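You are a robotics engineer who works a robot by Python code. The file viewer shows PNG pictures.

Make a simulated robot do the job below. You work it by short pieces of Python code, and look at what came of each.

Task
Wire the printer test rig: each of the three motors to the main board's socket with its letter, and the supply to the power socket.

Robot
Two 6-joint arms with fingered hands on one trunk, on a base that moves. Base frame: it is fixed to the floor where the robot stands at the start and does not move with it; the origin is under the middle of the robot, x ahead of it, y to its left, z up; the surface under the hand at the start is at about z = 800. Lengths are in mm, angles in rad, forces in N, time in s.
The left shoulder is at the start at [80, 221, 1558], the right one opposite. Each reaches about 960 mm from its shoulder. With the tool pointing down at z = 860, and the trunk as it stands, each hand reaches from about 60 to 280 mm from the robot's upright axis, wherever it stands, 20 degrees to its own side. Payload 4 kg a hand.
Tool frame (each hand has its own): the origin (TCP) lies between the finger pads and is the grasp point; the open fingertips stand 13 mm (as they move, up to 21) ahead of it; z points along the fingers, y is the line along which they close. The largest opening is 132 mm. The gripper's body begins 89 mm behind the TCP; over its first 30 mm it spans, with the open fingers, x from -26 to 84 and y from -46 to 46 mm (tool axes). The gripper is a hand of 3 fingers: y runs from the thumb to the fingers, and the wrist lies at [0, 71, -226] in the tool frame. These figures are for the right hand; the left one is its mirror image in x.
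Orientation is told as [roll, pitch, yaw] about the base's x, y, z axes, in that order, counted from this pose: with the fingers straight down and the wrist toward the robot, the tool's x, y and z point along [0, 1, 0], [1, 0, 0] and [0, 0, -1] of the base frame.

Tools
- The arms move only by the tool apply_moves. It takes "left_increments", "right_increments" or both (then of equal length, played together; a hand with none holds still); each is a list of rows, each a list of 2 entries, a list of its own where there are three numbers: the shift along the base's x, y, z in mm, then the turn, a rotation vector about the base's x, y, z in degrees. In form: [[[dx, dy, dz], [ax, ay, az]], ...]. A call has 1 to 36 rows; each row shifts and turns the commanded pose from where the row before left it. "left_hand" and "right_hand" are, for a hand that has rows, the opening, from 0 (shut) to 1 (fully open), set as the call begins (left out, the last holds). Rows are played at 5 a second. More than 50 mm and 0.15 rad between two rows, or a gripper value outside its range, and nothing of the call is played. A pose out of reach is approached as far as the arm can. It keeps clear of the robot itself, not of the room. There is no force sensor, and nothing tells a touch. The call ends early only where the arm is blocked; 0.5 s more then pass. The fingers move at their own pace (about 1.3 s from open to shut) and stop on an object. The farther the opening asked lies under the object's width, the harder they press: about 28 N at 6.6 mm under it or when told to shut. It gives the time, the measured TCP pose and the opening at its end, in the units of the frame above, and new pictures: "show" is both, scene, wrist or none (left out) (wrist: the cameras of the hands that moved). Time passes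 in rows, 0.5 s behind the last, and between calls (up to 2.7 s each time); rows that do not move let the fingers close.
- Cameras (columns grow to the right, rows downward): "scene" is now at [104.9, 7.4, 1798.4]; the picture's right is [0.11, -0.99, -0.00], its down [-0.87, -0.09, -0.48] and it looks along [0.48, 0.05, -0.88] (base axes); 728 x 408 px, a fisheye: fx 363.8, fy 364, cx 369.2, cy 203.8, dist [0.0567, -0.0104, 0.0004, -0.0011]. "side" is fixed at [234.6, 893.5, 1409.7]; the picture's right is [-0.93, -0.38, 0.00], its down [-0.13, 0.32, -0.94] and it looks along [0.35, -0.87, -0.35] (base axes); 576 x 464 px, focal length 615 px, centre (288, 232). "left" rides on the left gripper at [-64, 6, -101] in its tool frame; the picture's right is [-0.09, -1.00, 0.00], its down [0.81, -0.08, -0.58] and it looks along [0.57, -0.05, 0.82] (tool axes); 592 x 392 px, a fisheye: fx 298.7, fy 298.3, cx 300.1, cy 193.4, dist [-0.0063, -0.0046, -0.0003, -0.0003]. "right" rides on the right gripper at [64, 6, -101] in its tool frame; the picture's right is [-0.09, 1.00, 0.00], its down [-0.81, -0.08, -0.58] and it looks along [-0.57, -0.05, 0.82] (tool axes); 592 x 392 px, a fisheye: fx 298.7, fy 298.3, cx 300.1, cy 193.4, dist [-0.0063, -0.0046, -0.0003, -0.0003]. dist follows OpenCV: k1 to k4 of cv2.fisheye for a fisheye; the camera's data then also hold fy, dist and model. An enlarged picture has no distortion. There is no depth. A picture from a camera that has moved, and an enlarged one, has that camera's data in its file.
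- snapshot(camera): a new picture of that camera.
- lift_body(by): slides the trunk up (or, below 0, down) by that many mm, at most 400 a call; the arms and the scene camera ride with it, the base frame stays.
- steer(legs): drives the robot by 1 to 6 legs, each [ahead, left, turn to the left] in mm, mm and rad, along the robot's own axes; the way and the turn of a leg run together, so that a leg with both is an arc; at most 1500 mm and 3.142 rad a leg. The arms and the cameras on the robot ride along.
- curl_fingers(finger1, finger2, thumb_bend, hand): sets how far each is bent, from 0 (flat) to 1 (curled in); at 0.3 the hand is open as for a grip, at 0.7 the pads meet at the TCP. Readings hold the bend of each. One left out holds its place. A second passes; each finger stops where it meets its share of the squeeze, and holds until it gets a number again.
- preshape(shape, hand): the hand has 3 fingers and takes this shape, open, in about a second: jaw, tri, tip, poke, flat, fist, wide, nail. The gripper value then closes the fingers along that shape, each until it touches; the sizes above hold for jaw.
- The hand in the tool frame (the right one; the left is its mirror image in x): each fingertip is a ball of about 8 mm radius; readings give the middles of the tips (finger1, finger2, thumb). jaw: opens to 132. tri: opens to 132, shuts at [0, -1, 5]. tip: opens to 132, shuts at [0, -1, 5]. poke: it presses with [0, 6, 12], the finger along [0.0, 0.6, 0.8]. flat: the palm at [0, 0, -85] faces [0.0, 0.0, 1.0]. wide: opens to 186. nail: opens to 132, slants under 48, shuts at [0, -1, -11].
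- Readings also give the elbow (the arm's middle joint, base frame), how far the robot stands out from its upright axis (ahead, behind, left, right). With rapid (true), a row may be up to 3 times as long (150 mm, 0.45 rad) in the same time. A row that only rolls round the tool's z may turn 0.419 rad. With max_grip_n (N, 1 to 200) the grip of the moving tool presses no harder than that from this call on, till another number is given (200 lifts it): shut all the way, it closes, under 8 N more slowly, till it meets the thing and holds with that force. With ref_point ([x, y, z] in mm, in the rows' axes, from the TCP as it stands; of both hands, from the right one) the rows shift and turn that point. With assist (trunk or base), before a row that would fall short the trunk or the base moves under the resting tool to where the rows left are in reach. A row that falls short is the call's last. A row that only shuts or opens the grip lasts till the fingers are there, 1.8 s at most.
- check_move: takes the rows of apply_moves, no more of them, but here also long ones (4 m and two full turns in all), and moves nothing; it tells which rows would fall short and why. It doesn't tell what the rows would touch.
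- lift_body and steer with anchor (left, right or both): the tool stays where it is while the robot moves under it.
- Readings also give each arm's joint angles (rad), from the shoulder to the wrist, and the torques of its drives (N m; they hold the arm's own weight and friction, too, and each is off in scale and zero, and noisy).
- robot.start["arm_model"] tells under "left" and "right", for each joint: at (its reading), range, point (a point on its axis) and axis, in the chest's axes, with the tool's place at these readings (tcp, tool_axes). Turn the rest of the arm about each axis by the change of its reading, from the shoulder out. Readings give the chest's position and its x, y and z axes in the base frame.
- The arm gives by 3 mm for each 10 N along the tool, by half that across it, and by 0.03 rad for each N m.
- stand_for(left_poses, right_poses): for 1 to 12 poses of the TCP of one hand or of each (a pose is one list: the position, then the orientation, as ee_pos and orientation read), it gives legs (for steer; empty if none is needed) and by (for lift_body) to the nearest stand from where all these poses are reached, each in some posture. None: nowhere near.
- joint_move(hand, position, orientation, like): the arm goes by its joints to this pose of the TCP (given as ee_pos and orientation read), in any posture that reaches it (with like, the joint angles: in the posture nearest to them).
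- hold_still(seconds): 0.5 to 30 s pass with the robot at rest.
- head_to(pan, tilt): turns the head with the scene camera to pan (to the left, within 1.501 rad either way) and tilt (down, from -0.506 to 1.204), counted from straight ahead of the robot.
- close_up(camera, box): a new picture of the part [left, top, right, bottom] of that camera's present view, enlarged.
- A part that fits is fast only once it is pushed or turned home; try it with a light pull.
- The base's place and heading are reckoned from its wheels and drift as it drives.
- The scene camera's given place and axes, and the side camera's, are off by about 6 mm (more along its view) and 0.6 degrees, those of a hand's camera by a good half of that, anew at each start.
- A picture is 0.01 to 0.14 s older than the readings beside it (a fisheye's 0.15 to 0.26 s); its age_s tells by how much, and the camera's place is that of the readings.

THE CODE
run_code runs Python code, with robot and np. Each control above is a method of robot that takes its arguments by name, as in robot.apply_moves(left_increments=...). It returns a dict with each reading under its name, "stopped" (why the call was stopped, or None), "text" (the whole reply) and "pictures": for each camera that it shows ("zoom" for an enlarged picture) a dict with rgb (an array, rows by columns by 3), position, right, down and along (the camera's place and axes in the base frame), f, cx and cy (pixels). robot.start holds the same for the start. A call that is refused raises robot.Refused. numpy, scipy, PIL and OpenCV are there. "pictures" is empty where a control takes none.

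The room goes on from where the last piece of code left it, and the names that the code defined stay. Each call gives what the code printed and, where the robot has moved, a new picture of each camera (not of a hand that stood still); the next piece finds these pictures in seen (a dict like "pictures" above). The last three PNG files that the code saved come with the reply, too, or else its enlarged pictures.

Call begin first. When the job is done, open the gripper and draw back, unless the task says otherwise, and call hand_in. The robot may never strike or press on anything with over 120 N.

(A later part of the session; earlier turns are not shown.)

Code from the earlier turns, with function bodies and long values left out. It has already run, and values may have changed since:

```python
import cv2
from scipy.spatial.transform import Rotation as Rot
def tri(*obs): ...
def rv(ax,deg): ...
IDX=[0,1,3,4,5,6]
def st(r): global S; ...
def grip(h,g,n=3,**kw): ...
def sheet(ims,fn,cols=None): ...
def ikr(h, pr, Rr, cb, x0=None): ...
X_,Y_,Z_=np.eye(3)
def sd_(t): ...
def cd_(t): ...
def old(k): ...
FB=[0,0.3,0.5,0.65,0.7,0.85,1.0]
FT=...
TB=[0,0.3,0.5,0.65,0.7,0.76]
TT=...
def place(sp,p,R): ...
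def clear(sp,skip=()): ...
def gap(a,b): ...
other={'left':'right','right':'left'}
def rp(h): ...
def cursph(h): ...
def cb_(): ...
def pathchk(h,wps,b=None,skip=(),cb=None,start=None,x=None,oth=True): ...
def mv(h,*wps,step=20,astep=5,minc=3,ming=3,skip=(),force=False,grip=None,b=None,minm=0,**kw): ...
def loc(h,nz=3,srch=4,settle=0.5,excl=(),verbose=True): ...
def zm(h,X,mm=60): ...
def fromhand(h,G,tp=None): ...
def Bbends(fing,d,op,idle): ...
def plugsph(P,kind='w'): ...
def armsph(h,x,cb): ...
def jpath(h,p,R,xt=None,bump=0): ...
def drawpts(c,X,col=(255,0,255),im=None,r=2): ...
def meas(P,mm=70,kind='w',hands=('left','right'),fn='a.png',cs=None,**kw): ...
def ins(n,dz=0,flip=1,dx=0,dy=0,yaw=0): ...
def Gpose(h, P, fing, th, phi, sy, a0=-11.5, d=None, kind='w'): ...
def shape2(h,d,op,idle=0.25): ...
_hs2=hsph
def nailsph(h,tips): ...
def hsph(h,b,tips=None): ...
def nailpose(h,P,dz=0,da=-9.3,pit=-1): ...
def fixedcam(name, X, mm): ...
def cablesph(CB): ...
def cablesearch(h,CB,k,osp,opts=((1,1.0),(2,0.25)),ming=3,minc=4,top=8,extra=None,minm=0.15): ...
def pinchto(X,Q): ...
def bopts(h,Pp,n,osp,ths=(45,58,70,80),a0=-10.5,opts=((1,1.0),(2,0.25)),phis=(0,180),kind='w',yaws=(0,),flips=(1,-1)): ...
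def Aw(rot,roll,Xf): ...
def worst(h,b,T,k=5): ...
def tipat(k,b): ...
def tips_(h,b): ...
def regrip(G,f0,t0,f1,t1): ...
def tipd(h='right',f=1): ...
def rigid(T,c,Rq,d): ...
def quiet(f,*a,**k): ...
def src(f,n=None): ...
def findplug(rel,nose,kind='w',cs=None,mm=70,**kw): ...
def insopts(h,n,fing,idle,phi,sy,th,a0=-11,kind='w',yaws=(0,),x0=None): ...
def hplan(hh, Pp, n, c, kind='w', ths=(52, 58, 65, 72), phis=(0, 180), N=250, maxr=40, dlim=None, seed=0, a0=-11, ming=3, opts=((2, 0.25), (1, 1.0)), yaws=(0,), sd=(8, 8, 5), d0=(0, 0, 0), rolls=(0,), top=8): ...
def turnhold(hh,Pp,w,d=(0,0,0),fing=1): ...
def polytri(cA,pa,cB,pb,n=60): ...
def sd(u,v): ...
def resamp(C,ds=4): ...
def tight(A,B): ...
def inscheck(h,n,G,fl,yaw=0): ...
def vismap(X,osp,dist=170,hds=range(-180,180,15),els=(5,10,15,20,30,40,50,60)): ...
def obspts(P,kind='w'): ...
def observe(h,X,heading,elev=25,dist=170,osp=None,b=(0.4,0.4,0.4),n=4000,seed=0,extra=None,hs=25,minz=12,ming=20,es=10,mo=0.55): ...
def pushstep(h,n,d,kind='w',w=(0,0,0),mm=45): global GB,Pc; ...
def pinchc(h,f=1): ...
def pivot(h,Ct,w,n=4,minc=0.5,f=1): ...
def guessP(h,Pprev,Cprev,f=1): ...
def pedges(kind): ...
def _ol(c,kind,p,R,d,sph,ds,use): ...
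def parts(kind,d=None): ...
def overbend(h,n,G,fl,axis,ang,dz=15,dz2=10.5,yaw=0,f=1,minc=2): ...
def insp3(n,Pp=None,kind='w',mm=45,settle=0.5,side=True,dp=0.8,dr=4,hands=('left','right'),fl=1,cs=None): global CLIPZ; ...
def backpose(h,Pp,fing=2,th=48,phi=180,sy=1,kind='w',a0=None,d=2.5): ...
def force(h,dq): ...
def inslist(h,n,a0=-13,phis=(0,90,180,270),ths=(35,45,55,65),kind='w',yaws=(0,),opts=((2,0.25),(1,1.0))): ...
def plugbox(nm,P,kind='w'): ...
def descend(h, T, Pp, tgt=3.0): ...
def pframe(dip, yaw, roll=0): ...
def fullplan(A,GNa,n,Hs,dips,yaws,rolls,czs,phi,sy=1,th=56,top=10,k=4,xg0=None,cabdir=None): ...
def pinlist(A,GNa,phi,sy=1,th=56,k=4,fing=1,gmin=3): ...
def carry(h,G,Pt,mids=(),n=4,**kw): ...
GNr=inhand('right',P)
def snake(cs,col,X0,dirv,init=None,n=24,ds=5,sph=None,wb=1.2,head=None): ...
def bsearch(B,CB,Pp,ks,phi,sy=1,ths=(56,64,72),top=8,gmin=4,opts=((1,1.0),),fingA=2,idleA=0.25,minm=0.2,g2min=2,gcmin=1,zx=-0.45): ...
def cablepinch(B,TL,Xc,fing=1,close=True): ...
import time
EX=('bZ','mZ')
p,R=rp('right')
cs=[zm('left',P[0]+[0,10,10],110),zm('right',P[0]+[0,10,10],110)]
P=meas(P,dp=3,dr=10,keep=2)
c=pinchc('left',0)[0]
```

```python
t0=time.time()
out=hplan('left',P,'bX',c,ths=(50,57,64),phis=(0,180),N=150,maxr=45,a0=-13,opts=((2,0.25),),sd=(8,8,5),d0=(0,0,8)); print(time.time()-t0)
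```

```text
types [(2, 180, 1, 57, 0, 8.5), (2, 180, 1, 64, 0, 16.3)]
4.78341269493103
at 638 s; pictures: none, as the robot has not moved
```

```python
ol=cursph('left')
for phi in (0,180):
  for sy in (1,-1):
    for th in (45,50,57,64,70):
        p,R,dd=Gpose('right',P,2,th,phi,sy,a0=-13,d=7); sp=_hs2('right',Bbends(2,10,4,0.25)); g=[round(gap(ol,place(sp,p-R[:,2]*k,R)),1) for k in (0,12,25)]
        r=[]
        for fl in (1,-1):
            p2,R2,_=Gpose('right',ins('bX',0,fl),2,th,phi,sy,a0=-13,d=5.5)
            if R2[0,2]<0: continue
            r.append((fl,clear(place(_hs2('right',Bbends(2,5.5,0,0.25)),p2,R2)),clear(place(_hs2('right',Bbends(2,5.5,4.5,0.25)),p2,R2)),ikr('right',p2,R2,cb_())))
        print(phi,sy,th,g,'z',R[:,2],clear(place(sp,p,R)),r)
print(ins('bX',0,-1))
```

```text
0 1 45 [-18.9, -21.3, -22.2] z [ 0.55 -0.78 -0.28] (28.2, 'rig') [(-1, (1.6, 'plugbZ'), (-0.2, 'plugbZ'), (array([-0.47,  0.19,  0.94,  0.51, -0.66,  0.91]), np.float64(0.6443728199086294)))]
0 1 50 [-14.1, -18.0, -18.9] z [ 0.62 -0.75 -0.24] (25.6, 'rig') [(-1, (1.7, 'plugbZ'), (-0.0, 'plugbZ'), (array([-0.49,  0.17,  0.93,  0.52, -0.55,  0.87]), np.float64(0.6345838454630215)))]
0 1 57 [-7.2, -10.9, -10.9] z [ 0.7  -0.69 -0.17] (21.9, 'rig') [(-1, (1.9, 'plugbZ'), (0.1, 'plugbZ'), (array([-0.52,  0.15,  0.89,  0.57, -0.38,  0.77]), np.float64(0.5885829053268326)))]
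0 1 64 [-0.9, -3.5, -2.9] z [ 0.77 -0.62 -0.1 ] (18.2, 'rig') [(-1, (1.9, 'plugbZ'), (-0.0, 'plugbZ'), (array([-0.54,  0.16,  0.8 ,  0.79, -0.19,  0.5 ]), np.float64(0.4982866179125946)))]
0 1 70 [3.9, 3.2, 3.8] z [ 0.83 -0.56 -0.04] (15.1, 'rig') [(-1, (1.7, 'chips'), (-0.2, 'plugbZ'), (array([-0.57,  0.19,  0.67,  2.08, -0.09, -0.83]), np.float64(0.37062051530378487)))]
0 -1 45 [-0.2, 2.1, 0.5] z [ 0.58 -0.73 -0.35] (-8.0, 'rig') [(-1, (-8.9, 'pcb'), (-8.9, 'pcb'), (array([-0.74,  0.49,  0.23,  1.56,  1.15,  3.  ]), np.float64(-0.16563302919456382)))]
0 -1 50 [8.5, 9.2, 7.5] z [ 0.64 -0.7  -0.31] (-8.4, 'rig') [(-1, (-9.4, 'pcb'), (-9.4, 'pcb'), (array([-0.75,  0.52,  0.23,  1.48,  1.2 ,  3.  ]), np.float64(-0.5631776127310542)))]
0 -1 57 [20.1, 18.3, 16.6] z [ 0.73 -0.64 -0.24] (-9.4, 'rig') [(-1, (-9.8, 'rig'), (-9.8, 'rig'), (array([-0.77,  0.55,  0.23,  1.39,  1.29,  3.  ]), np.float64(-1.1122976899874755)))]
0 -1 64 [27.9, 26.4, 24.8] z [ 0.8  -0.58 -0.17] (-9.8, 'rig') [(-1, (-10.4, 'rig'), (-10.4, 'rig'), (array([-0.78,  0.59,  0.23,  1.34,  1.39,  3.  ]), np.float64(-1.5751872257372304)))]
0 -1 70 [33.6, 32.2, 32.0] z [ 0.85 -0.51 -0.11] (-21.2, 'table') [(-1, (-10.9, 'rig'), (-10.9, 'rig'), (array([-0.79,  0.61,  0.23,  1.31,  1.47,  3.  ]), np.float64(-1.9112957628130216)))]
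180 1 45 [-7.9, -4.6, -7.3] z [-0.76 -0.34 -0.55] (38.1, 'rig') [(1, (1.6, 'plugbZ'), (-0.2, 'plugbZ'), (array([-0.47,  0.19,  0.94,  0.51, -0.66,  0.91]), np.float64(0.6443728199086296)))]
180 1 50 [-2.5, -2.9, -3.2] z [-0.81 -0.27 -0.52] (40.8, 'rig') [(1, (1.7, 'plugbZ'), (-0.0, 'plugbZ'), (array([-0.49,  0.17,  0.93,  0.52, -0.55,  0.87]), np.float64(0.6345838454630206)))]
180 1 57 [4.6, 5.7, 8.4] z [-0.86 -0.17 -0.48] (36.0, 'blueR1') [(1, (1.9, 'plugbZ'), (0.1, 'plugbZ'), (array([-0.52,  0.15,  0.89,  0.57, -0.38,  0.77]), np.float64(0.5885829053268343)))]
180 1 64 [11.1, 13.1, 15.5] z [-0.9  -0.07 -0.42] (24.2, 'blueR1') [(1, (1.9, 'plugbZ'), (-0.0, 'plugbZ'), (array([-0.54,  0.16,  0.8 ,  0.79, -0.19,  0.5 ]), np.float64(0.4982866179125938)))]
180 1 70 [15.9, 17.7, 19.9] z [-0.93  0.02 -0.37] (15.5, 'blueR1') [(1, (1.7, 'chips'), (-0.2, 'plugbZ'), (array([-0.57,  0.19,  0.67,  2.08, -0.09, -0.83]), np.float64(0.3706205153037843)))]
180 -1 45 [18.3, 17.6, 17.4] z [-0.79 -0.38 -0.48] (-3.6, 'blueR1') [(1, (-8.9, 'pcb'), (-8.9, 'pcb'), (array([-0.74,  0.49,  0.23,  1.56,  1.15,  3.  ]), np.float64(-0.1656330291945572)))]
180 -1 50 [22.9, 22.6, 22.6] z [-0.83 -0.32 -0.45] (-15.1, 'blueR1') [(1, (-9.4, 'pcb'), (-9.4, 'pcb'), (array([-0.75,  0.52,  0.23,  1.48,  1.2 ,  3.  ]), np.float64(-0.5631776127309481)))]
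180 -1 57 [27.0, 28.7, 30.3] z [-0.89 -0.22 -0.41] (-21.0, 'blueR1') [(1, (-9.8, 'rig'), (-9.8, 'rig'), (array([-0.77,  0.55,  0.23,  1.39,  1.29,  3.  ]), np.float64(-1.1122976899883805)))]
180 -1 64 [31.2, 33.6, 37.1] z [-0.93 -0.12 -0.35] (-15.4, 'blueR1') [(1, (-10.4, 'rig'), (-10.4, 'rig'), (array([-0.78,  0.59,  0.23,  1.34,  1.39,  3.  ]), np.float64(-1.575187225738172)))]
180 -1 70 [34.7, 37.6, 41.5] z [-0.95 -0.03 -0.3 ] (-5.0, 'blueR1') [(1, (-10.9, 'rig'), (-10.9, 'rig'), (array([-0.79,  0.61,  0.23,  1.31,  1.47,  3.  ]), np.float64(-1.911295762813734)))]
(array([  0.  ,  -0.  , 832.13]), array([[ 1.,  0.,  0.],
       [ 0., -1.,  0.],
       [ 0.,  0., -1.]]))
at 638 s; pictures: none, as the robot has not moved
```

```python
sp=_hs2('right',Bbends(2,10,4,0.25))
for th in (60,64,68):
  for ti in (-15,0,15):
    row=[]
    for ro in (-20,-10,0,10,20):
        cc=P[0]-13*P[1][:,2]; Pr=rigid(P,cc,rv(P[1][:,2],ro)@rv(P[1][:,0],ti),0)
        p,R,dd=Gpose('right',Pr,2,th,0,1,a0=-13,d=7); row.append(round(min(gap(ol,place(sp,p-R[:,2]*k,R)) for k in (0,12,25)),1))
    print(th,ti,row)
p,R,dd=Gpose('right',P,2,64,0,1,a0=-13,d=7); q=place(sp,p,R); D_=np.linalg.norm(q[:,None,:3]-ol[None,:,:3],axis=2)-q[:,None,3]-ol[None,:,3]
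i,j=np.unravel_index(D_.argmin(),D_.shape); print(i,j,q[i],sp[i],ol[j],hsph('left',S['left_bend'])[j]); print(rp('left'))
src(hsph); src(_hs2)
```

```text
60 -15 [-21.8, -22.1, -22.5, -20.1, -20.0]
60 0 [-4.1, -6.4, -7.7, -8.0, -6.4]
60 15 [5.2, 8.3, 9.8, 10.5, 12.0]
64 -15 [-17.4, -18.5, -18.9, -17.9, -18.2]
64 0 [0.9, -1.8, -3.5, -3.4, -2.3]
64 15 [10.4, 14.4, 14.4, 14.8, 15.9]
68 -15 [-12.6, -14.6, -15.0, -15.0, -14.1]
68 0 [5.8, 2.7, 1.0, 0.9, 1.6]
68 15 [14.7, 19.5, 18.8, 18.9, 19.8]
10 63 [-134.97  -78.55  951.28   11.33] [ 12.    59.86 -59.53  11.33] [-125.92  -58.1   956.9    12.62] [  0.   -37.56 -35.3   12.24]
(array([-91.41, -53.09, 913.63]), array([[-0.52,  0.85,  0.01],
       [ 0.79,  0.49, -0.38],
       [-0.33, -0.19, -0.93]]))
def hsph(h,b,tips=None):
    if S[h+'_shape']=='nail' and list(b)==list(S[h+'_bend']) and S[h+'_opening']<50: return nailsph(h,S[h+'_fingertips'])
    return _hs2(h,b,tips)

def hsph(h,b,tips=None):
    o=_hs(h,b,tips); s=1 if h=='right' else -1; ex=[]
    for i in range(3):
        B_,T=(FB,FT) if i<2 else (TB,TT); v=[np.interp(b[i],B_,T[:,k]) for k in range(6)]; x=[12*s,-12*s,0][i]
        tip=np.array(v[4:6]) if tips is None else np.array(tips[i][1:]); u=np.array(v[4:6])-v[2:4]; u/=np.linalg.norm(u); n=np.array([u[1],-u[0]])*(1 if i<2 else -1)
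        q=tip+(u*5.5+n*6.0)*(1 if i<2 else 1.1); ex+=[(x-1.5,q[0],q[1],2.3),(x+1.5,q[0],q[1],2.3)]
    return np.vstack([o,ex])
at 638 s; pictures: none, as the robot has not moved
```

```python
for idle in (0.25,0.4,0.5,0.58):
  sp=_hs2('right',Bbends(2,10,4,idle))
  for th in (57,60,64):
    row=[]
    for ti in (0,5,10):
        cc=P[0]-13*P[1][:,2]; Pr=rigid(P,cc,rv(P[1][:,0],ti),0)
        p,R,dd=Gpose('right',Pr,2,th,0,1,a0=-13,d=7); row.append(round(min(gap(ol,place(sp,p-R[:,2]*k,R)) for k in (0,12,25)),1))
    print(idle,th,row)
print(np.c_[FB,FT]); print(np.c_[TB,TT])
```

```text
0.25 57 [-10.9, -5.3, 0.5]
0.25 60 [-7.7, -1.8, 4.2]
0.25 64 [-3.5, 2.8, 9.1]
0.4 57 [-11.8, -5.1, 0.4]
0.4 60 [-8.0, -1.5, 4.1]
0.4 64 [-3.0, 3.0, 8.8]
0.5 57 [-11.4, -5.5, 0.6]
0.5 60 [-7.8, -1.9, 4.2]
0.5 64 [-2.2, 2.9, 8.8]
0.58 57 [-8.2, -4.3, 0.3]
0.58 60 [-4.7, -0.7, 4.0]
0.58 64 [0.6, 4.0, 8.6]
[[  0.    65.   -53.    88.   -30.   103.   -13.  ]
 [  0.3   66.   -54.    75.   -19.    74.2    5.  ]
 [  0.5   60.   -47.5   54.3  -13.5   41.4    5.3 ]
 [  0.65  45.3  -41.    33.3   -8.5   16.3    5.5 ]
 [  0.7   41.   -40.    26.    -8.     8.     5.  ]
 [  0.85  33.   -39.     9.   -14.   -13.3  -17.  ]
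 [  1.    30.   -39.    -4.7  -29.5  -22.3  -44.  ]]
[[   0.    -65.    -55.    -88.    -28.   -103.    -13.  ]
 [   0.3   -59.    -48.5   -70.    -14.6   -75.      3.8 ]
 [   0.5   -53.    -45.    -46.    -14.    -41.6     3.9 ]
 [   0.65  -47.    -43.    -28.7   -13.    -17.6     4.3 ]
 [   0.7   -44.    -42.    -22.    -12.     -9.      4.  ]
 [   0.76  -40.    -41.    -15.    -15.      0.     -1.  ]]
at 638 s; pictures: none, as the robot has not moved
```

```python
def Gtilt(h,Pp,fing,th,phi,sy,ti=0,ro=0,a0=-13,d=7,kind='w'):
    cc=Pp[0]+a0*Pp[1][:,2]; Pr=rigid(Pp,cc,rv(Pp[1][:,2],ro)@rv(Pp[1][:,0],ti),0); return Gpose(h,Pr,fing,th,phi,sy,a0=a0,d=d,kind=kind)[:2]
def hturn(hh,Pp,TG,sp,xref,N=600,maxr=55,sd=(10,10,6),d0=(0,0,8),seed=0,top=8,wr=100,fing=0):
    h=other[hh]; rng=np.random.default_rng(seed); cb=cb_(); T0=rp(hh); c=pinchc(hh,fing)[0]; sl=hsph(hh,S[hh+'_bend']); xl0=np.array(S[hh+'_joint angles'])[IDX]; out=[]
    for it in range(N):
        w=rng.normal(size=3); w*=rng.uniform(0,1)**0.5*maxr/np.linalg.norm(w)*(it>0); Rq=Rot.from_rotvec(w,degrees=True).as_matrix(); d=(rng.normal(size=3)*sd+d0)*(it>0)
        TL=rigid(T0,c,Rq,d); P2=rigid(Pp,c,Rq,d); T2=rigid(TG,c,Rq,d); c1=clear(place(sp,*T2))[0]; cl=clear(place(sl,*TL))[0]; cp=clear(plugsph(P2))[0]
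        if cl<10 or cp<8 or c1<8: continue
        xl,ml=ikr(hh,*TL,cb,xl0)
        if ml<0.15 or np.abs(xl-xl0).max()>1.3: continue
        x1,m1=ikr(h,*T2,cb,xref)
        if m1<0.12 or x1[4]*xref[4]<0 or abs(x1[4])<0.25: continue
        ga=gap(np.vstack([armsph(h,x1,cb),place(sp,*T2)]),armsph(hh,xl,cb)); 
        if ga<20: continue
        s=min(m1,ml,0.4)*2+min(c1,20)/40+min(ga,60)/120-np.linalg.norm(w)/wr-0.15*np.abs(xref-x1).max()-np.linalg.norm(d)/100
        out.append((round(s,2),np.round(w),np.round(d),c1,cl,cp,round(ga),round(ml,2),round(m1,2),x1,T2[1][:,2],P2[1][:,2],TL,T2,P2))
    out.sort(key=lambda o:-o[0]); print(len(out))
    for o in out[:top]: print(*o[:-3])
    return out
TG=Gtilt('right',P,2,62,0,1,ti=8); sp=_hs2('right',Bbends(2,10,4,0.25))
out=hturn('left',P,TG,sp,np.array([-0.52,0.15,0.89,0.57,-0.38,0.77]),N=1200)
```

```text
408
1.35 [ 0. -0.  0.] [-0.  0.  0.] 23.7 86.0 58.5 117 0.28 0.69 [-0.81  0.02  0.99 -0.86 -0.98  2.08] [ 0.77 -0.61 -0.17] [-0.15 -0.79 -0.59]
1.33 [ 1. -7.  4.] [10. -6.  3.] 21.7 87.5 58.5 130 0.39 0.61 [-0.77  0.03  0.91 -1.08 -0.84  2.24] [ 0.83 -0.56 -0.09] [-0.02 -0.78 -0.62]
1.32 [10.  1. 13.] [ 4. -8.  9.] 29.7 93.5 54.6 130 0.41 0.92 [-0.64 -0.14  1.22 -0.69 -0.66  1.71] [ 0.89 -0.38 -0.27] [ 0.02 -0.7  -0.72]
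1.32 [3. 0. 7.] [ 3. -9.  5.] 27.8 90.7 59.2 123 0.36 0.82 [-0.72 -0.07  1.12 -0.83 -0.83  1.91] [ 0.84 -0.5  -0.21] [-0.05 -0.77 -0.64]
1.31 [ 9. -9.  4.] [-7. -2.  4.] 19.4 92.6 49.0 130 0.4 0.66 [-0.79 -0.03  0.98 -1.09 -0.75  2.34] [ 0.84 -0.52 -0.13] [ 0.02 -0.69 -0.72]
1.29 [6. 7. 6.] [ 3. -4. -3.] 24.2 80.5 49.0 118 0.32 0.88 [-0.7  -0.07  1.18 -0.62 -0.88  1.73] [ 0.8  -0.5  -0.33] [-0.14 -0.74 -0.65]
1.28 [ 4. -5. 14.] [ 5.  2. 13.] 32.4 97.0 64.8 135 0.45 0.82 [-0.7  -0.1   1.12 -0.95 -0.69  1.93] [ 0.91 -0.39 -0.14] [ 0.09 -0.75 -0.65]
1.28 [ -5. -13.  11.] [ 3. -4.  1.] 20.0 87.3 66.3 148 0.54 0.47 [-0.76  0.04  0.77 -1.38 -0.81  2.39] [ 0.89 -0.45  0.07] [ 0.14 -0.84 -0.52]
at 638 s; pictures: none, as the robot has not moved
```

```python
src(jpath)
o=out[2]; P2=o[-1]; T2=o[-2]; pre=(T2[0]-T2[1][:,2]*55+[0,0,8],T2[1]); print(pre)
p,R=rp('right'); w0=(p-R[:,2]*40+[-20,0,25],R)
for bump in (0,):
    x0=ikr('right',*w0,cb_(),np.array(S['right_joint angles'])[IDX]); print(x0)
print(pathchk('right',[w0]))
```

```text
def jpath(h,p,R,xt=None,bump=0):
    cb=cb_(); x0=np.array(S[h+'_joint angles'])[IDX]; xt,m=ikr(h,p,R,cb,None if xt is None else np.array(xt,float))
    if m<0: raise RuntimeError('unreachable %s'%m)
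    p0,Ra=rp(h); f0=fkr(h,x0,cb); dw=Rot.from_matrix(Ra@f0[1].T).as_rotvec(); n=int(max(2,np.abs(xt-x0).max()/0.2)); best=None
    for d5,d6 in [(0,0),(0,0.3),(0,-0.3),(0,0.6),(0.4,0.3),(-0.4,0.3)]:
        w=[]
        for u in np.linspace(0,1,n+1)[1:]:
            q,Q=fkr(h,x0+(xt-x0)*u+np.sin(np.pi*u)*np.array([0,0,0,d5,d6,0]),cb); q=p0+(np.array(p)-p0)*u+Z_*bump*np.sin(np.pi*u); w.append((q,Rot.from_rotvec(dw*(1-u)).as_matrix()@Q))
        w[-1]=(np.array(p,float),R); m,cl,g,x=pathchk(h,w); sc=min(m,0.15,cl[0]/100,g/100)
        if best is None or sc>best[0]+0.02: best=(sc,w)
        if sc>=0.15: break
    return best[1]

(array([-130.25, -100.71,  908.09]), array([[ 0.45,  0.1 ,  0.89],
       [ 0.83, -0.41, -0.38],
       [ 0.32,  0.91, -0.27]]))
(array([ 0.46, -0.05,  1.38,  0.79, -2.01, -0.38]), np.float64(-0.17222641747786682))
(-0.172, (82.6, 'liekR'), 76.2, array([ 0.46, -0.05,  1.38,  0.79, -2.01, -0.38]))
at 638 s; pictures: none, as the robot has not moved
```

```python
def chk2(h,wps,extra,b=None):
    return pathchk(h,wps,b=b,oth=np.vstack([cursph(other[h]),extra]))
CR=np.array([P[0]-P[1][:,2]*24,[-93,-95,903],c,[-85,-20,912],[-90,30,890],[-110,90,830]]); ex=np.vstack([plugsph(P),cablesph(resamp(CR,5))])
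p,R=rp('right'); xt=o[9]
far=(T2[0]-T2[1][:,2]*95+[0,-10,15],T2[1])
w1=[(p+[-35,-5,5],rv(Z_,-12)@R)]
print(chk2('right',w1,ex))
mv('right',*w1)
wp=jpath('right',*far,xt); print(chk2('right',wp,ex))
```

```text
(0.165, (79.0, 'liekR'), 28.0, array([ 0.41, -0.13,  1.33,  0.89, -1.79, -0.31]))
mv right margin 0.165 clear (79.0, 'liekR') gap 75.6 err [-1.7  -0.02  1.56] 0.3
(0.249, (70.3, 'rig'), 33.0, array([-0.95, -0.3 ,  1.49, -0.7 , -0.93,  1.91]))
at 639 s; pictures: scene, right, side
```

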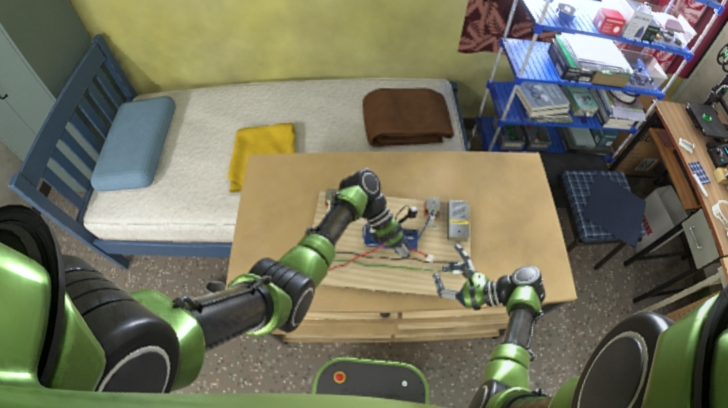

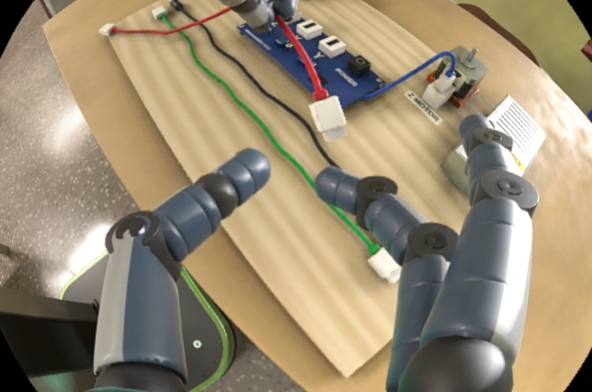

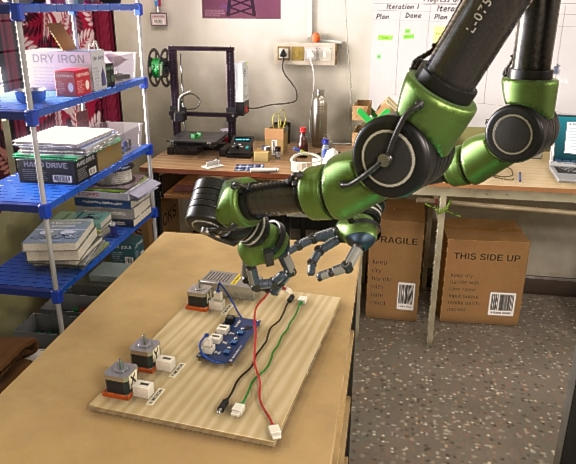

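```python
P=turnhold('left',P,o[1],o[2],fing=1)
far=(T2[0]-T2[1][:,2]*65+[0,-8,10],T2[1]); c=pinchc('left',0)[0]
CR=np.array([P[0]-P[1][:,2]*24,c,c+[-5,40,5],[-90,30,890],[-110,90,830]]); ex=np.vstack([plugsph(P),cablesph(resamp(CR,5))])
wp=jpath('right',*far,xt); r_=chk2('right',wp,ex); print(r_, gap(armsph('right',r_[3],cb_()),armsph('left',np.array(S['left_joint angles'])[IDX],cb_())))
if r_[2]>10:
    mv('right',*wp,step=30,astep=7)
    loc('left',excl=EX); loc('right',settle=0,excl=EX)
    P=meas(P,dp=3,dr=10,keep=2); print(P)
```

```text
mv left margin 0.304 clear (87.5, 'chips') gap 72.3 err [ 0.09  0.15 -0.27] 0.5
(0.249, (56.5, 'rig'), 15.0, array([-0.84, -0.26,  1.41, -0.7 , -0.84,  1.84])) 130.73109727452314
mv right margin 0.249 clear (56.5, 'rig') gap 15.0 err [ 1.99  0.21 -0.56] 0.1
loc left [-88.41 -62.97 925.16] off [-0.7  -0.44  0.56] sd [0.05 0.06 0.13] vs read [ 0.08 -0.4   1.47] n 19 res 0.28
loc right [-137.02 -105.28  912.49] off [-0.81 -1.12  1.65] sd [0.2  0.07 0.15] vs read [ 0.28 -0.7   0.3 ] n 8 res 0.4
multifit [np.float32(0.59), np.float32(0.57), np.float32(0.57), np.float32(0.56), np.float32(0.56), np.float32(0.53)] p [ -82.02 -134.98  874.93] w [0.995, -0.006, -0.096] a [-0.079, -0.621, -0.78] spread [0.12 0.11 0.16]
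(array([ -82.02, -134.98,  874.93]), array([[ 1.  ,  0.05, -0.08],
       [-0.01, -0.78, -0.62],
       [-0.1 ,  0.62, -0.78]]))
at 646 s; pictures: scene, right, left, side, a.png
```

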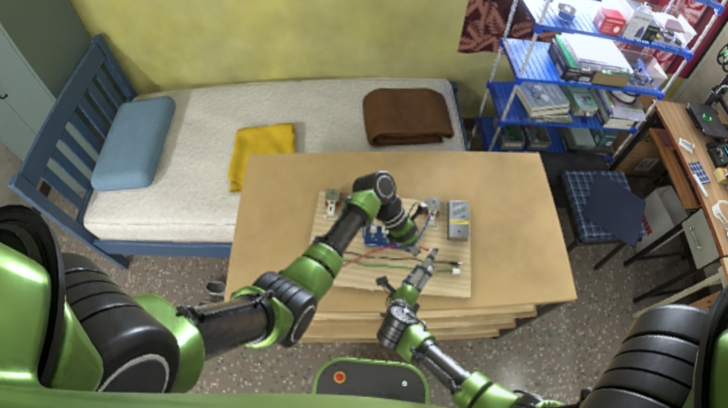

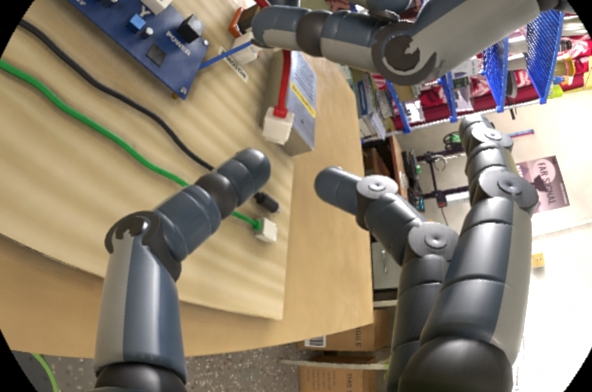

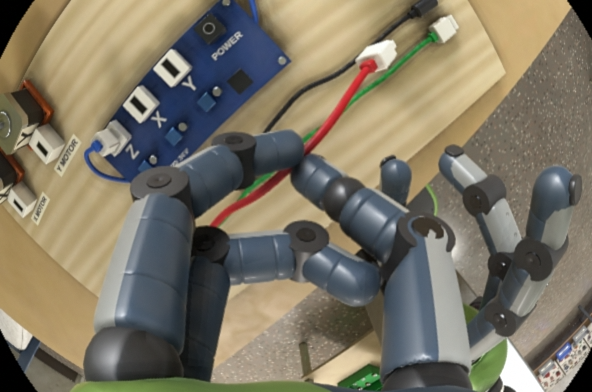

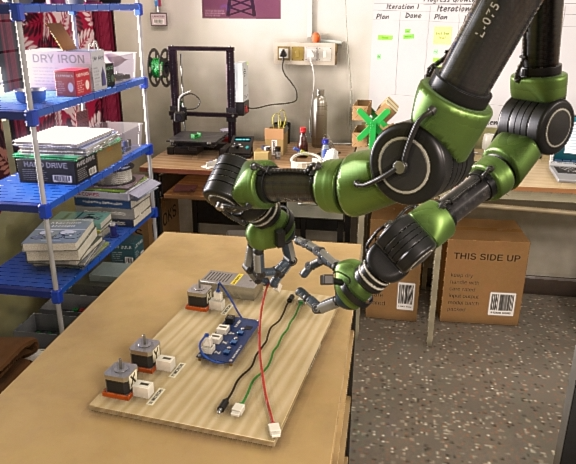

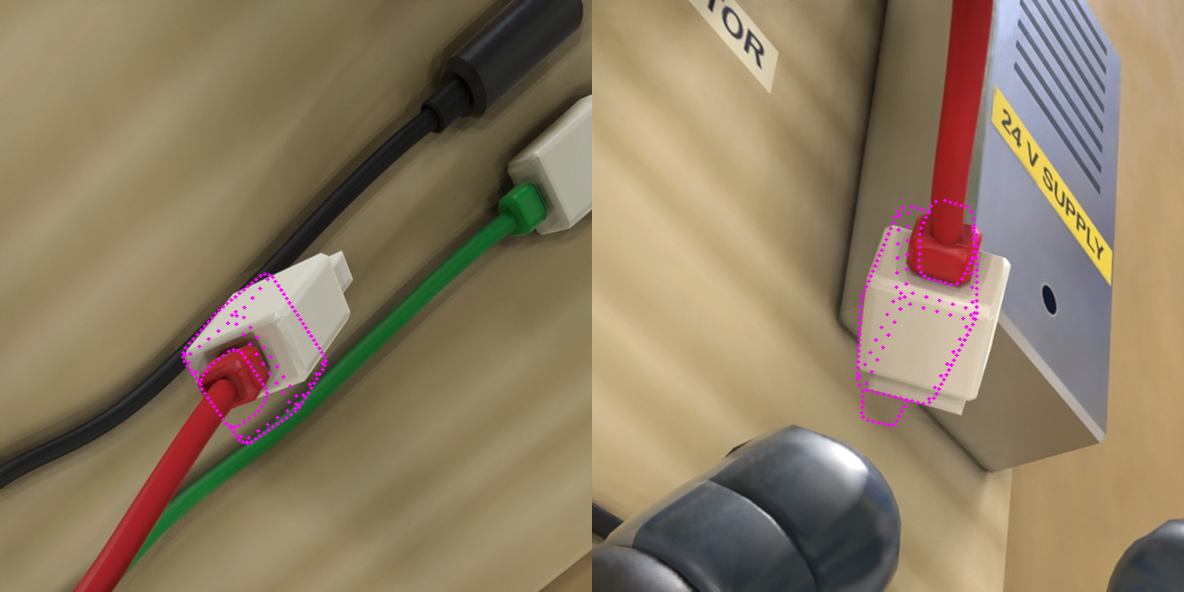

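```python
cs=meas.cs
rel=tri((cs[0],(236,372)),(cs[1],(945-592,255))); nose=tri((cs[0],(340,266)),(cs[1],(916-592,402)))
print(rel,nose)
rel=rel[0] if isinstance(rel,tuple) else rel; nose=nose[0] if isinstance(nose,tuple) else nose
P=findplug(rel,nose,cs=cs); print(P, S['left_fingertips'])
```

```text
(array([ -79.4 , -124.48,  888.89]), array([0.26, 0.26])) (array([ -80.75, -148.16,  870.78]), array([1.67, 1.67]))
[(0.86, 90), (0.86, 120), (0.67, 150), (0.64, 0), (0.63, 30), (0.62, 60)]
multifit [np.float32(0.86), np.float32(0.86), np.float32(0.86), np.float32(0.86), np.float32(0.86), np.float32(0.86)] p [ -79.99 -139.67  876.24] w [0.171, 0.617, -0.768] a [-0.012, -0.779, -0.627] spread [0.01 0.01 0.01]
(array([ -79.99, -139.67,  876.24]), array([[ 0.17,  0.99, -0.01],
       [ 0.62, -0.12, -0.78],
       [-0.77,  0.13, -0.63]])) [[-13.0, 5.1, 2.5], [11.3, -22.6, -43.6], [-0.5, -6.7, 3.4]]
at 646 s; pictures: a.png
```

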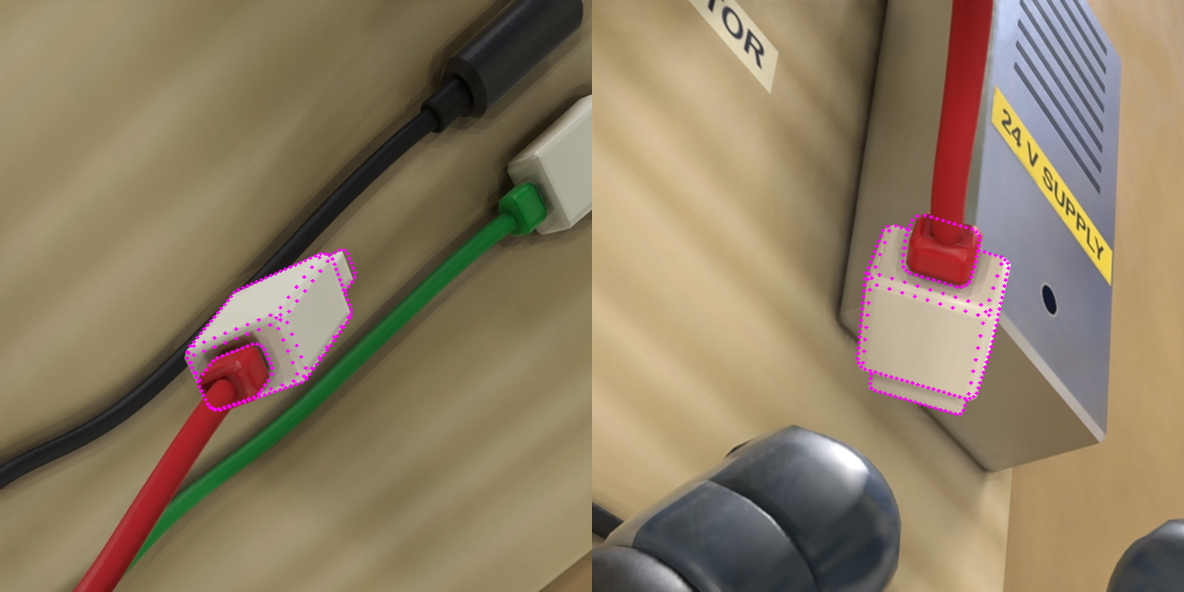

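```python
loc('left',settle=2,excl=EX,verbose=False); loc('right',settle=0,excl=EX,verbose=False)
P=meas(P,dp=2,dr=15,keep=2); c=pinchc('left',0)[0]
sheet(meas.ims+[zm('left',c,50)['rgb'],zm('right',c,60)['rgb']],'a.png',2)
```

```text
multifit [np.float32(0.86), np.float32(0.86), np.float32(0.86), np.float32(0.86), np.float32(0.86), np.float32(0.86)] p [ -80.01 -139.68  876.31] w [0.173, 0.617, -0.768] a [-0.011, -0.778, -0.628] spread [0.   0.01 0.  ]
at 648 s; pictures: scene, side, a.png
```

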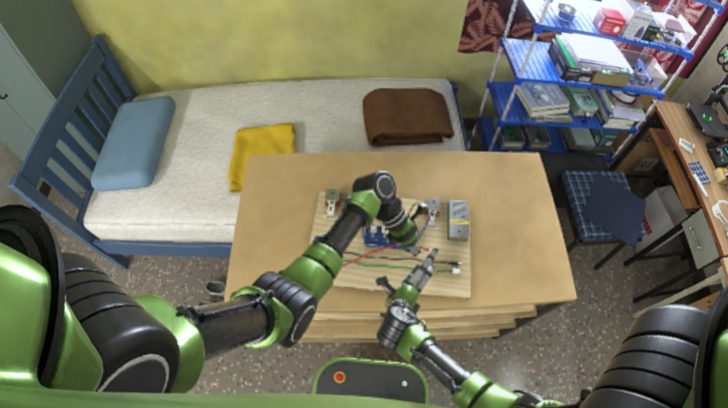

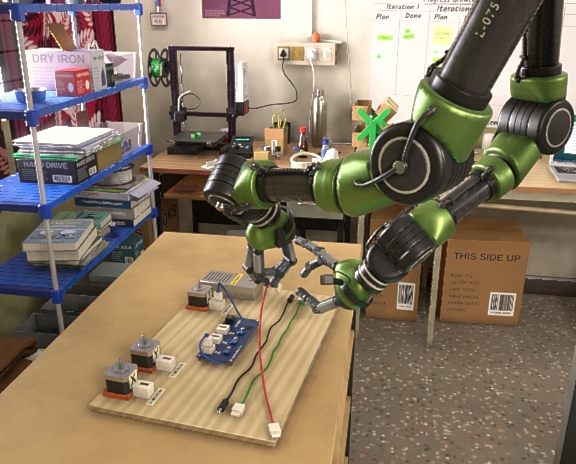

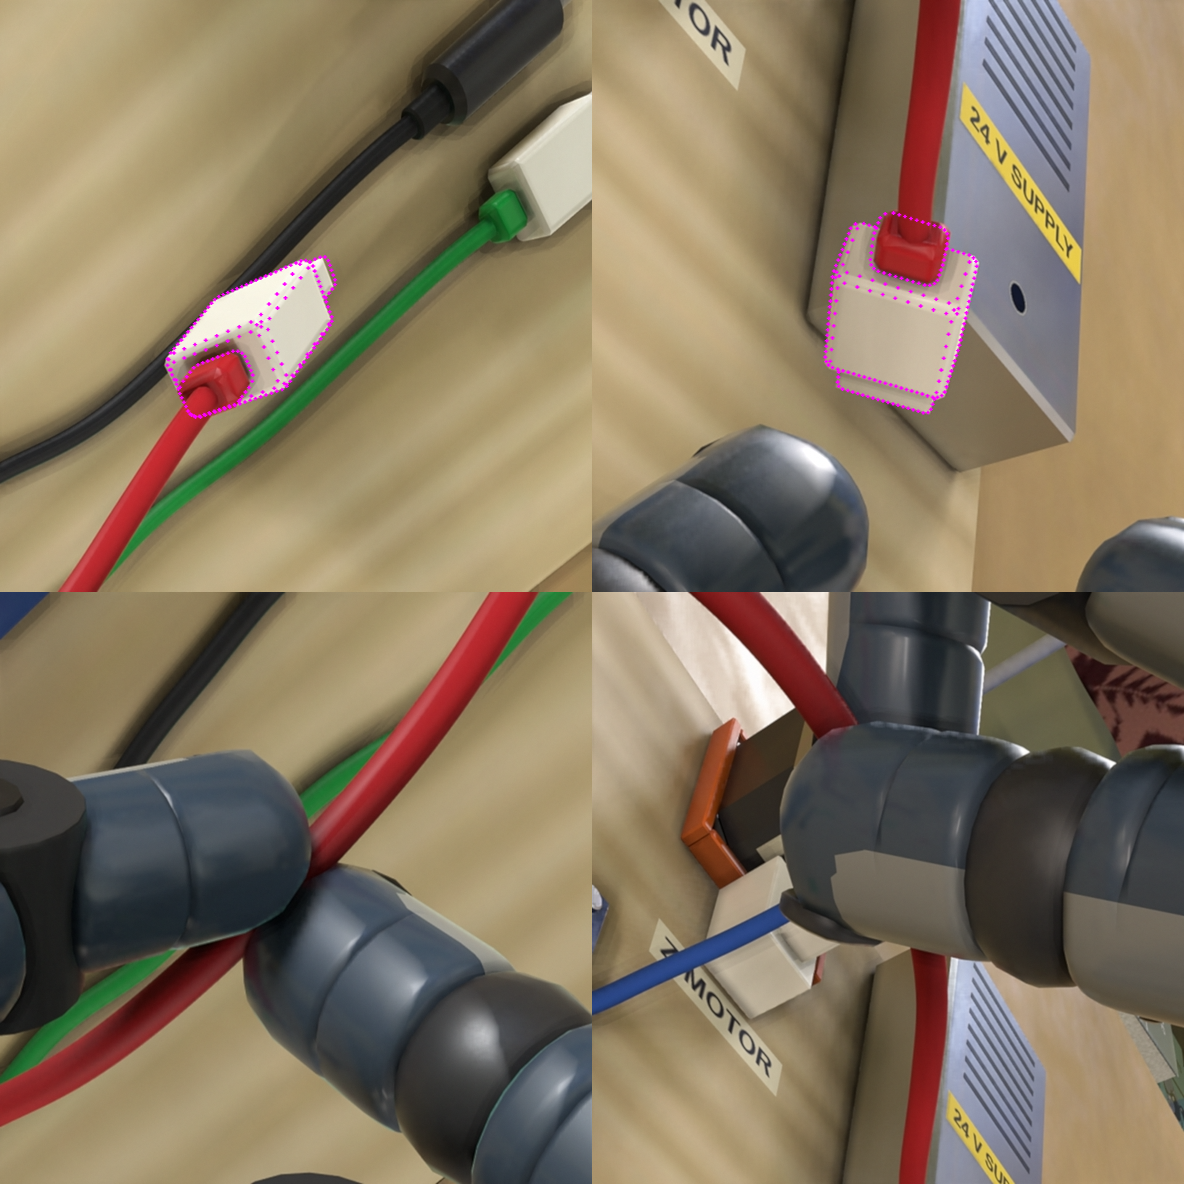

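```python
ol=cursph('left')
for fing,idle in ((2,0.25),(1,1.0)):
 for phi in (0,90,180,270):
  for sy in (1,-1):
    for th in (45,55,65):
        dd=10 if phi%180==0 else 16
        p,R,_=Gpose('right',P,fing,th,phi,sy,a0=-13,d=dd-3); sp=_hs2('right',Bbends(fing,dd,4,idle)); g=[round(gap(ol,place(sp,p-R[:,2]*k,R)),1) for k in (0,12,25)]
        r=[]
        for fl in (1,-1):
            p2,R2,_=Gpose('right',ins('bX',0,fl),fing,th,phi,sy,a0=-13,d=dd-4.5)
            c0=clear(place(_hs2('right',Bbends(fing,dd-4.5,0,idle)),p2,R2)); 
            if c0[0]<-1: continue
            x,m=ikr('right',p2,R2,cb_())
            if m>0.05: r.append((fl,R2[:,2],c0,clear(place(_hs2('right',Bbends(fing,dd-4.5,4.5,idle)),p2,R2)),x,round(m,2)))
        if r and min(g)>-12: print(fing,phi,sy,th,g,'z',R[:,2],clear(place(sp,p,R)),r)
```

```text
2 180 1 45 [2.5, 9.3, 12.3] z [-0.17 -0.98  0.09] (8.8, 'chips') [(1, array([ 0.71, -0.05, -0.71]), (1.6, 'plugbZ'), (-0.2, 'plugbZ'), array([-0.47,  0.19,  0.94,  0.52, -0.66,  0.9 ]), np.float64(0.64))]
2 180 1 55 [11.2, 14.6, 17.0] z [-0.19 -0.95  0.26] (-14.4, 'chips') [(1, array([ 0.82, -0.05, -0.57]), (1.8, 'plugbZ'), (0.1, 'plugbZ'), array([-0.51,  0.16,  0.9 ,  0.55, -0.43,  0.8 ]), np.float64(0.6))]
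2 180 1 65 [16.3, 19.5, 21.0] z [-0.21 -0.88  0.42] (-53.4, 'rig') [(1, array([ 0.91, -0.05, -0.42]), (1.9, 'plugbZ'), (-0.0, 'plugbZ'), array([-0.54,  0.16,  0.77,  0.89, -0.17,  0.39]), np.float64(0.47))]
1 0 -1 55 [0.0, 3.3, 3.0] z [ 0.09  0.06 -0.99] (55.6, 'blueR3') [(-1, array([ 0.82,  0.05, -0.57]), (-0.8, 'relbZ'), (-2.2, 'relbZ'), array([-0.69,  0.36,  0.6 , -0.83, -1.1 ,  0.42]), np.float64(0.3))]
1 90 -1 45 [-6.1, -6.4, -4.5] z [ 0.69 -0.61 -0.38] (41.5, 'pcb') [(1, array([-0.04,  0.71, -0.71]), (4.3, 'bX'), (4.5, 'bX'), array([-0.2 ,  0.4 ,  0.61,  0.65, -0.41, -2.77]), np.float64(0.23))]
1 180 1 45 [20.0, 25.0, 25.3] z [-0.17 -0.98  0.09] (-57.0, 'rig') [(1, array([ 0.71, -0.05, -0.71]), (1.4, 'relbZ'), (-0.1, 'relbZ'), array([-0.55,  0.17,  0.73,  0.04,  0.36,  2.43]), np.float64(0.43))]
1 180 -1 45 [-0.4, -0.8, 0.2] z [-0.09 -0.99  0.1 ] (-19.1, 'chips') [(1, array([ 0.71,  0.05, -0.71]), (-0.5, 'relbZ'), (-1.8, 'relbZ'), array([-0.64,  0.38,  0.66, -0.66, -1.2 ,  0.18]), np.float64(0.36))]
1 180 -1 55 [6.6, 8.2, 13.1] z [-0.1  -0.96  0.27] (-28.9, 'loopZ') [(1, array([ 0.82,  0.05, -0.57]), (-0.8, 'relbZ'), (-2.2, 'relbZ'), array([-0.69,  0.36,  0.6 , -0.83, -1.1 ,  0.42]), np.float64(0.3))]
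1 270 -1 45 [13.8, 11.5, 13.2] z [-0.71 -0.49 -0.51] (16.4, 'blueR3') [(-1, array([-0.04,  0.71, -0.71]), (4.3, 'bX'), (4.5, 'bX'), array([-0.2 ,  0.4 ,  0.61,  0.65, -0.41, -2.77]), np.float64(0.23))]
at 648 s; pictures: none, as the robot has not moved
```

```python
sp=_hs2('right',Bbends(2,19,4,0.25)); a=P[1][:,2]; cc=P[0]-13*a
print('roll of a x:',rv(a,90)@P[1][:,0])
for th in (58,66):
  for ti in (0,10):
    row=[]
    for ro in range(-100,101,20):
        Pr=rigid(P,cc,rv(X_,ti)@rv(a,ro),0)
        p,R,dd=Gpose('right',Pr,2,th,0,1,a0=-13,d=7); row.append((ro,round(min(gap(ol,place(sp,p-R[:,2]*k,R)) for k in (0,12,25)),1)))
    print(th,ti,row)
for ro in range(-100,101,20):
    Pr=rigid(P,cc,rv(a,ro),0); p,R,dd=Gpose('right',Pr,2,62,0,1,a0=-13,d=7); print(ro,R[:,2],ikr('right',p,R,cb_(),np.array(S['right_joint angles'])[IDX]))
```

```text
roll of a x: [ 0.98 -0.12  0.13]
58 0 [(-100, 14.6), (-80, 0.7), (-60, -26.8), (-40, -12.9), (-20, -19.1), (0, -23.6), (20, -3.9), (40, -6.3), (60, -15.4), (80, -18.7), (100, -16.4)]
58 10 [(-100, 2.5), (-80, -5.2), (-60, -15.9), (-40, -1.0), (-20, 2.2), (0, -8.6), (20, -8.8), (40, 2.8), (60, -0.7), (80, -7.5), (100, -9.8)]
66 0 [(-100, 22.4), (-80, 10.0), (-60, -15.4), (-40, -12.2), (-20, -2.2), (0, -11.1), (20, -1.9), (40, 4.4), (60, -4.9), (80, -10.1), (100, -8.3)]
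66 10 [(-100, 9.6), (-80, 10.7), (-60, 2.3), (-40, 11.5), (-20, 19.1), (0, 8.8), (20, 3.8), (40, 9.2), (60, 9.3), (80, 2.3), (100, -1.0)]
-100 [-0.89 -0.33 -0.32] (array([-0.5 ,  1.21,  0.23, -1.26, -1.84,  3.  ]), np.float64(-5.954134910979741))
-80 [-0.82 -0.14 -0.56] (array([-0.32,  1.24,  0.23, -0.49, -1.76, -1.07]), np.float64(-4.7183597465768194))
-60 [-0.65  0.02 -0.76] (array([-0.26,  1.1 ,  0.23, -0.34, -1.73, -0.88]), np.float64(-3.518693887989449))
-40 [-0.41  0.13 -0.9 ] (array([-0.22,  0.89,  0.23, -0.22, -1.71, -0.69]), np.float64(-1.6758142351500598))
-20 [-0.11  0.19 -0.98] (array([-0.2 ,  0.43,  0.82, -0.12, -1.95, -0.52]), np.float64(0.06161593131292098))
0 [ 0.19  0.17 -0.97] (array([-0.21,  0.19,  1.21, -0.04, -1.85, -0.27]), np.float64(0.15393519045074044))
20 [ 0.47  0.1  -0.88] (array([-0.26,  0.01,  1.42, -0.02, -1.62,  0.02]), np.float64(0.3840674959924131))
40 [ 0.7  -0.04 -0.71] (array([-0.36, -0.11,  1.48, -0.09, -1.32,  0.37]), np.float64(0.6854355277868793))
60 [ 0.84 -0.21 -0.5 ] (array([-0.51, -0.15,  1.4 , -0.3 , -1.04,  0.86]), np.float64(0.96864927804169))
80 [ 0.88 -0.4  -0.27] (array([-0.68, -0.08,  1.18, -0.68, -0.9 ,  1.52]), np.float64(0.8804951157451562))
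100 [ 0.81 -0.59 -0.03] (array([-0.79,  0.12,  0.75, -1.11, -0.93,  2.24]), np.float64(0.44990319035576826))
at 648 s; pictures: none, as the robot has not moved
```

```python
res=[]
for th in (58,62,66,70):
  for ro in (10,20,25,30,35,40):
    for ti in (-15,-10,-5,0,5,10,15):
        Pr=rigid(P,cc,rv(a,ro),0); T=Gtilt('right',Pr,2,th,0,1,ti=ti,a0=-12.5,d=7)
        dd=10*cd_(ro)+16*sd_(ro); sp=_hs2('right',Bbends(2,dd,3.5,0.25))
        g=[gap(ol,place(sp,T[0]-T[1][:,2]*k,T[1])) for k in (0,12,25)]
        res.append((th,ro,ti,np.round(g,1)))
for th in (58,62,66,70):
    r=sorted([x for x in res if x[0]==th],key=lambda x:-min(x[3][0],x[3][1]+3))[:5]; print(r)
```

```text
[(58, 10, -10, array([ 1. ,  7.7, 10. ])), (58, 20, -5, array([0.8, 4.9, 6.7])), (58, 10, -15, array([0.2, 3.3, 4.1])), (58, 30, 0, array([-1.2,  2.3,  4.7])), (58, 20, -10, array([-1.3, -0.2,  1. ]))]
[(62, 10, -15, array([ 7.8,  8.9, 10.2])), (62, 30, 0, array([ 5. ,  7.7, 10.6])), (62, 25, -5, array([4.6, 6.4, 8.6])), (62, 20, -10, array([4.1, 5.3, 6.9])), (62, 40, 5, array([3.8, 6. , 9.5]))]
[(66, 10, -15, array([12.8, 14.4, 16. ])), (66, 20, -10, array([ 9.3, 10.7, 12.8])), (66, 25, -5, array([ 9.1, 11.8, 14.5])), (66, 40, 5, array([ 7.8, 11.1, 14.9])), (66, 35, 0, array([ 7.6,  9.3, 12.5]))]
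[(70, 10, -15, array([16.3, 17.9, 20.3])), (70, 20, -10, array([14.4, 15.9, 18.4])), (70, 35, 0, array([12.6, 14.4, 17.8])), (70, 25, -5, array([11.7, 17. , 19.9])), (70, 30, -5, array([11.5, 12.9, 15.8]))]
at 648 s; pictures: none, as the robot has not moved
```

```python
def TGof(P): 
    cc=P[0]-13*P[1][:,2]; return Gtilt('right',rigid(P,cc,rv(P[1][:,2],25),0),2,64,0,1,ti=-4,a0=-12.5,d=7)
TG=TGof(P); print(TG)
CR=np.array([P[0]-P[1][:,2]*24,c,c+[-5,40,5],[-90,30,890],[-110,90,830]]); ex=np.vstack([plugsph(P),cablesph(resamp(CR,5))])
shape2('right',15.8,4)
p,R=rp('right'); pre=(TG[0]-TG[1][:,2]*35+[0,-5,0],TG[1])
w=Rot.from_matrix(TG[1]@R.T).as_rotvec()
wp=[(p+[0,-45,0],Rot.from_rotvec(w*0.15).as_matrix()@R),(pre[0]+[-20,-25,-3],Rot.from_rotvec(w*0.7).as_matrix()@R),pre]
r_=chk2('right',wp,ex); print(r_)
if r_[2]>6:
    mv('right',*wp,step=15,astep=5)
    loc('left',excl=EX); loc('right',settle=0,excl=EX)
    P=meas(P,dp=2,dr=10,keep=2); print(P)
```

```text
(array([ -83.76, -124.5 ,  887.94]), array([[-0.24,  0.78,  0.57],
       [ 0.97,  0.23,  0.09],
       [-0.06,  0.58, -0.82]]))
curl right [0.25, 0.63, 0.64] [[11.2, 78.8, 2.5], [-11.5, 19.1, 6.1], [0.1, -19.1, 3.2]]
(0.424, (56.8, 'rig'), 19.2, array([-0.27, -0.13,  1.62, -0.06, -1.58,  0.04]))
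mv right margin 0.424 clear (56.8, 'rig') gap 19.2 err [-0.36  2.99  0.51] 0.2
loc left [-88.76 -63.01 925.2 ] off [-1.03 -0.48  0.69] sd [0.05 0.06 0.13] vs read [-0.16 -0.44  1.61] n 19 res 0.29
loc right [-103.8  -132.04  917.05] off [0. 0. 0.] sd [1. 1. 1.] vs read [ 0.25 -1.98 -0.24] n 0 res 0.0
multifit [np.float32(0.79), np.float32(0.79), np.float32(0.79), np.float32(0.79), np.float32(0.79), np.float32(0.79)] p [ -79.94 -140.09  877.49] w [0.129, 0.634, -0.762] a [0.0, -0.769, -0.64] spread [0.01 0.01 0.01]
(array([ -79.94, -140.09,  877.49]), array([[ 0.13,  0.99,  0.  ],
       [ 0.63, -0.08, -0.77],
       [-0.76,  0.1 , -0.64]]))
at 653 s; pictures: scene, right, side, a.png
```

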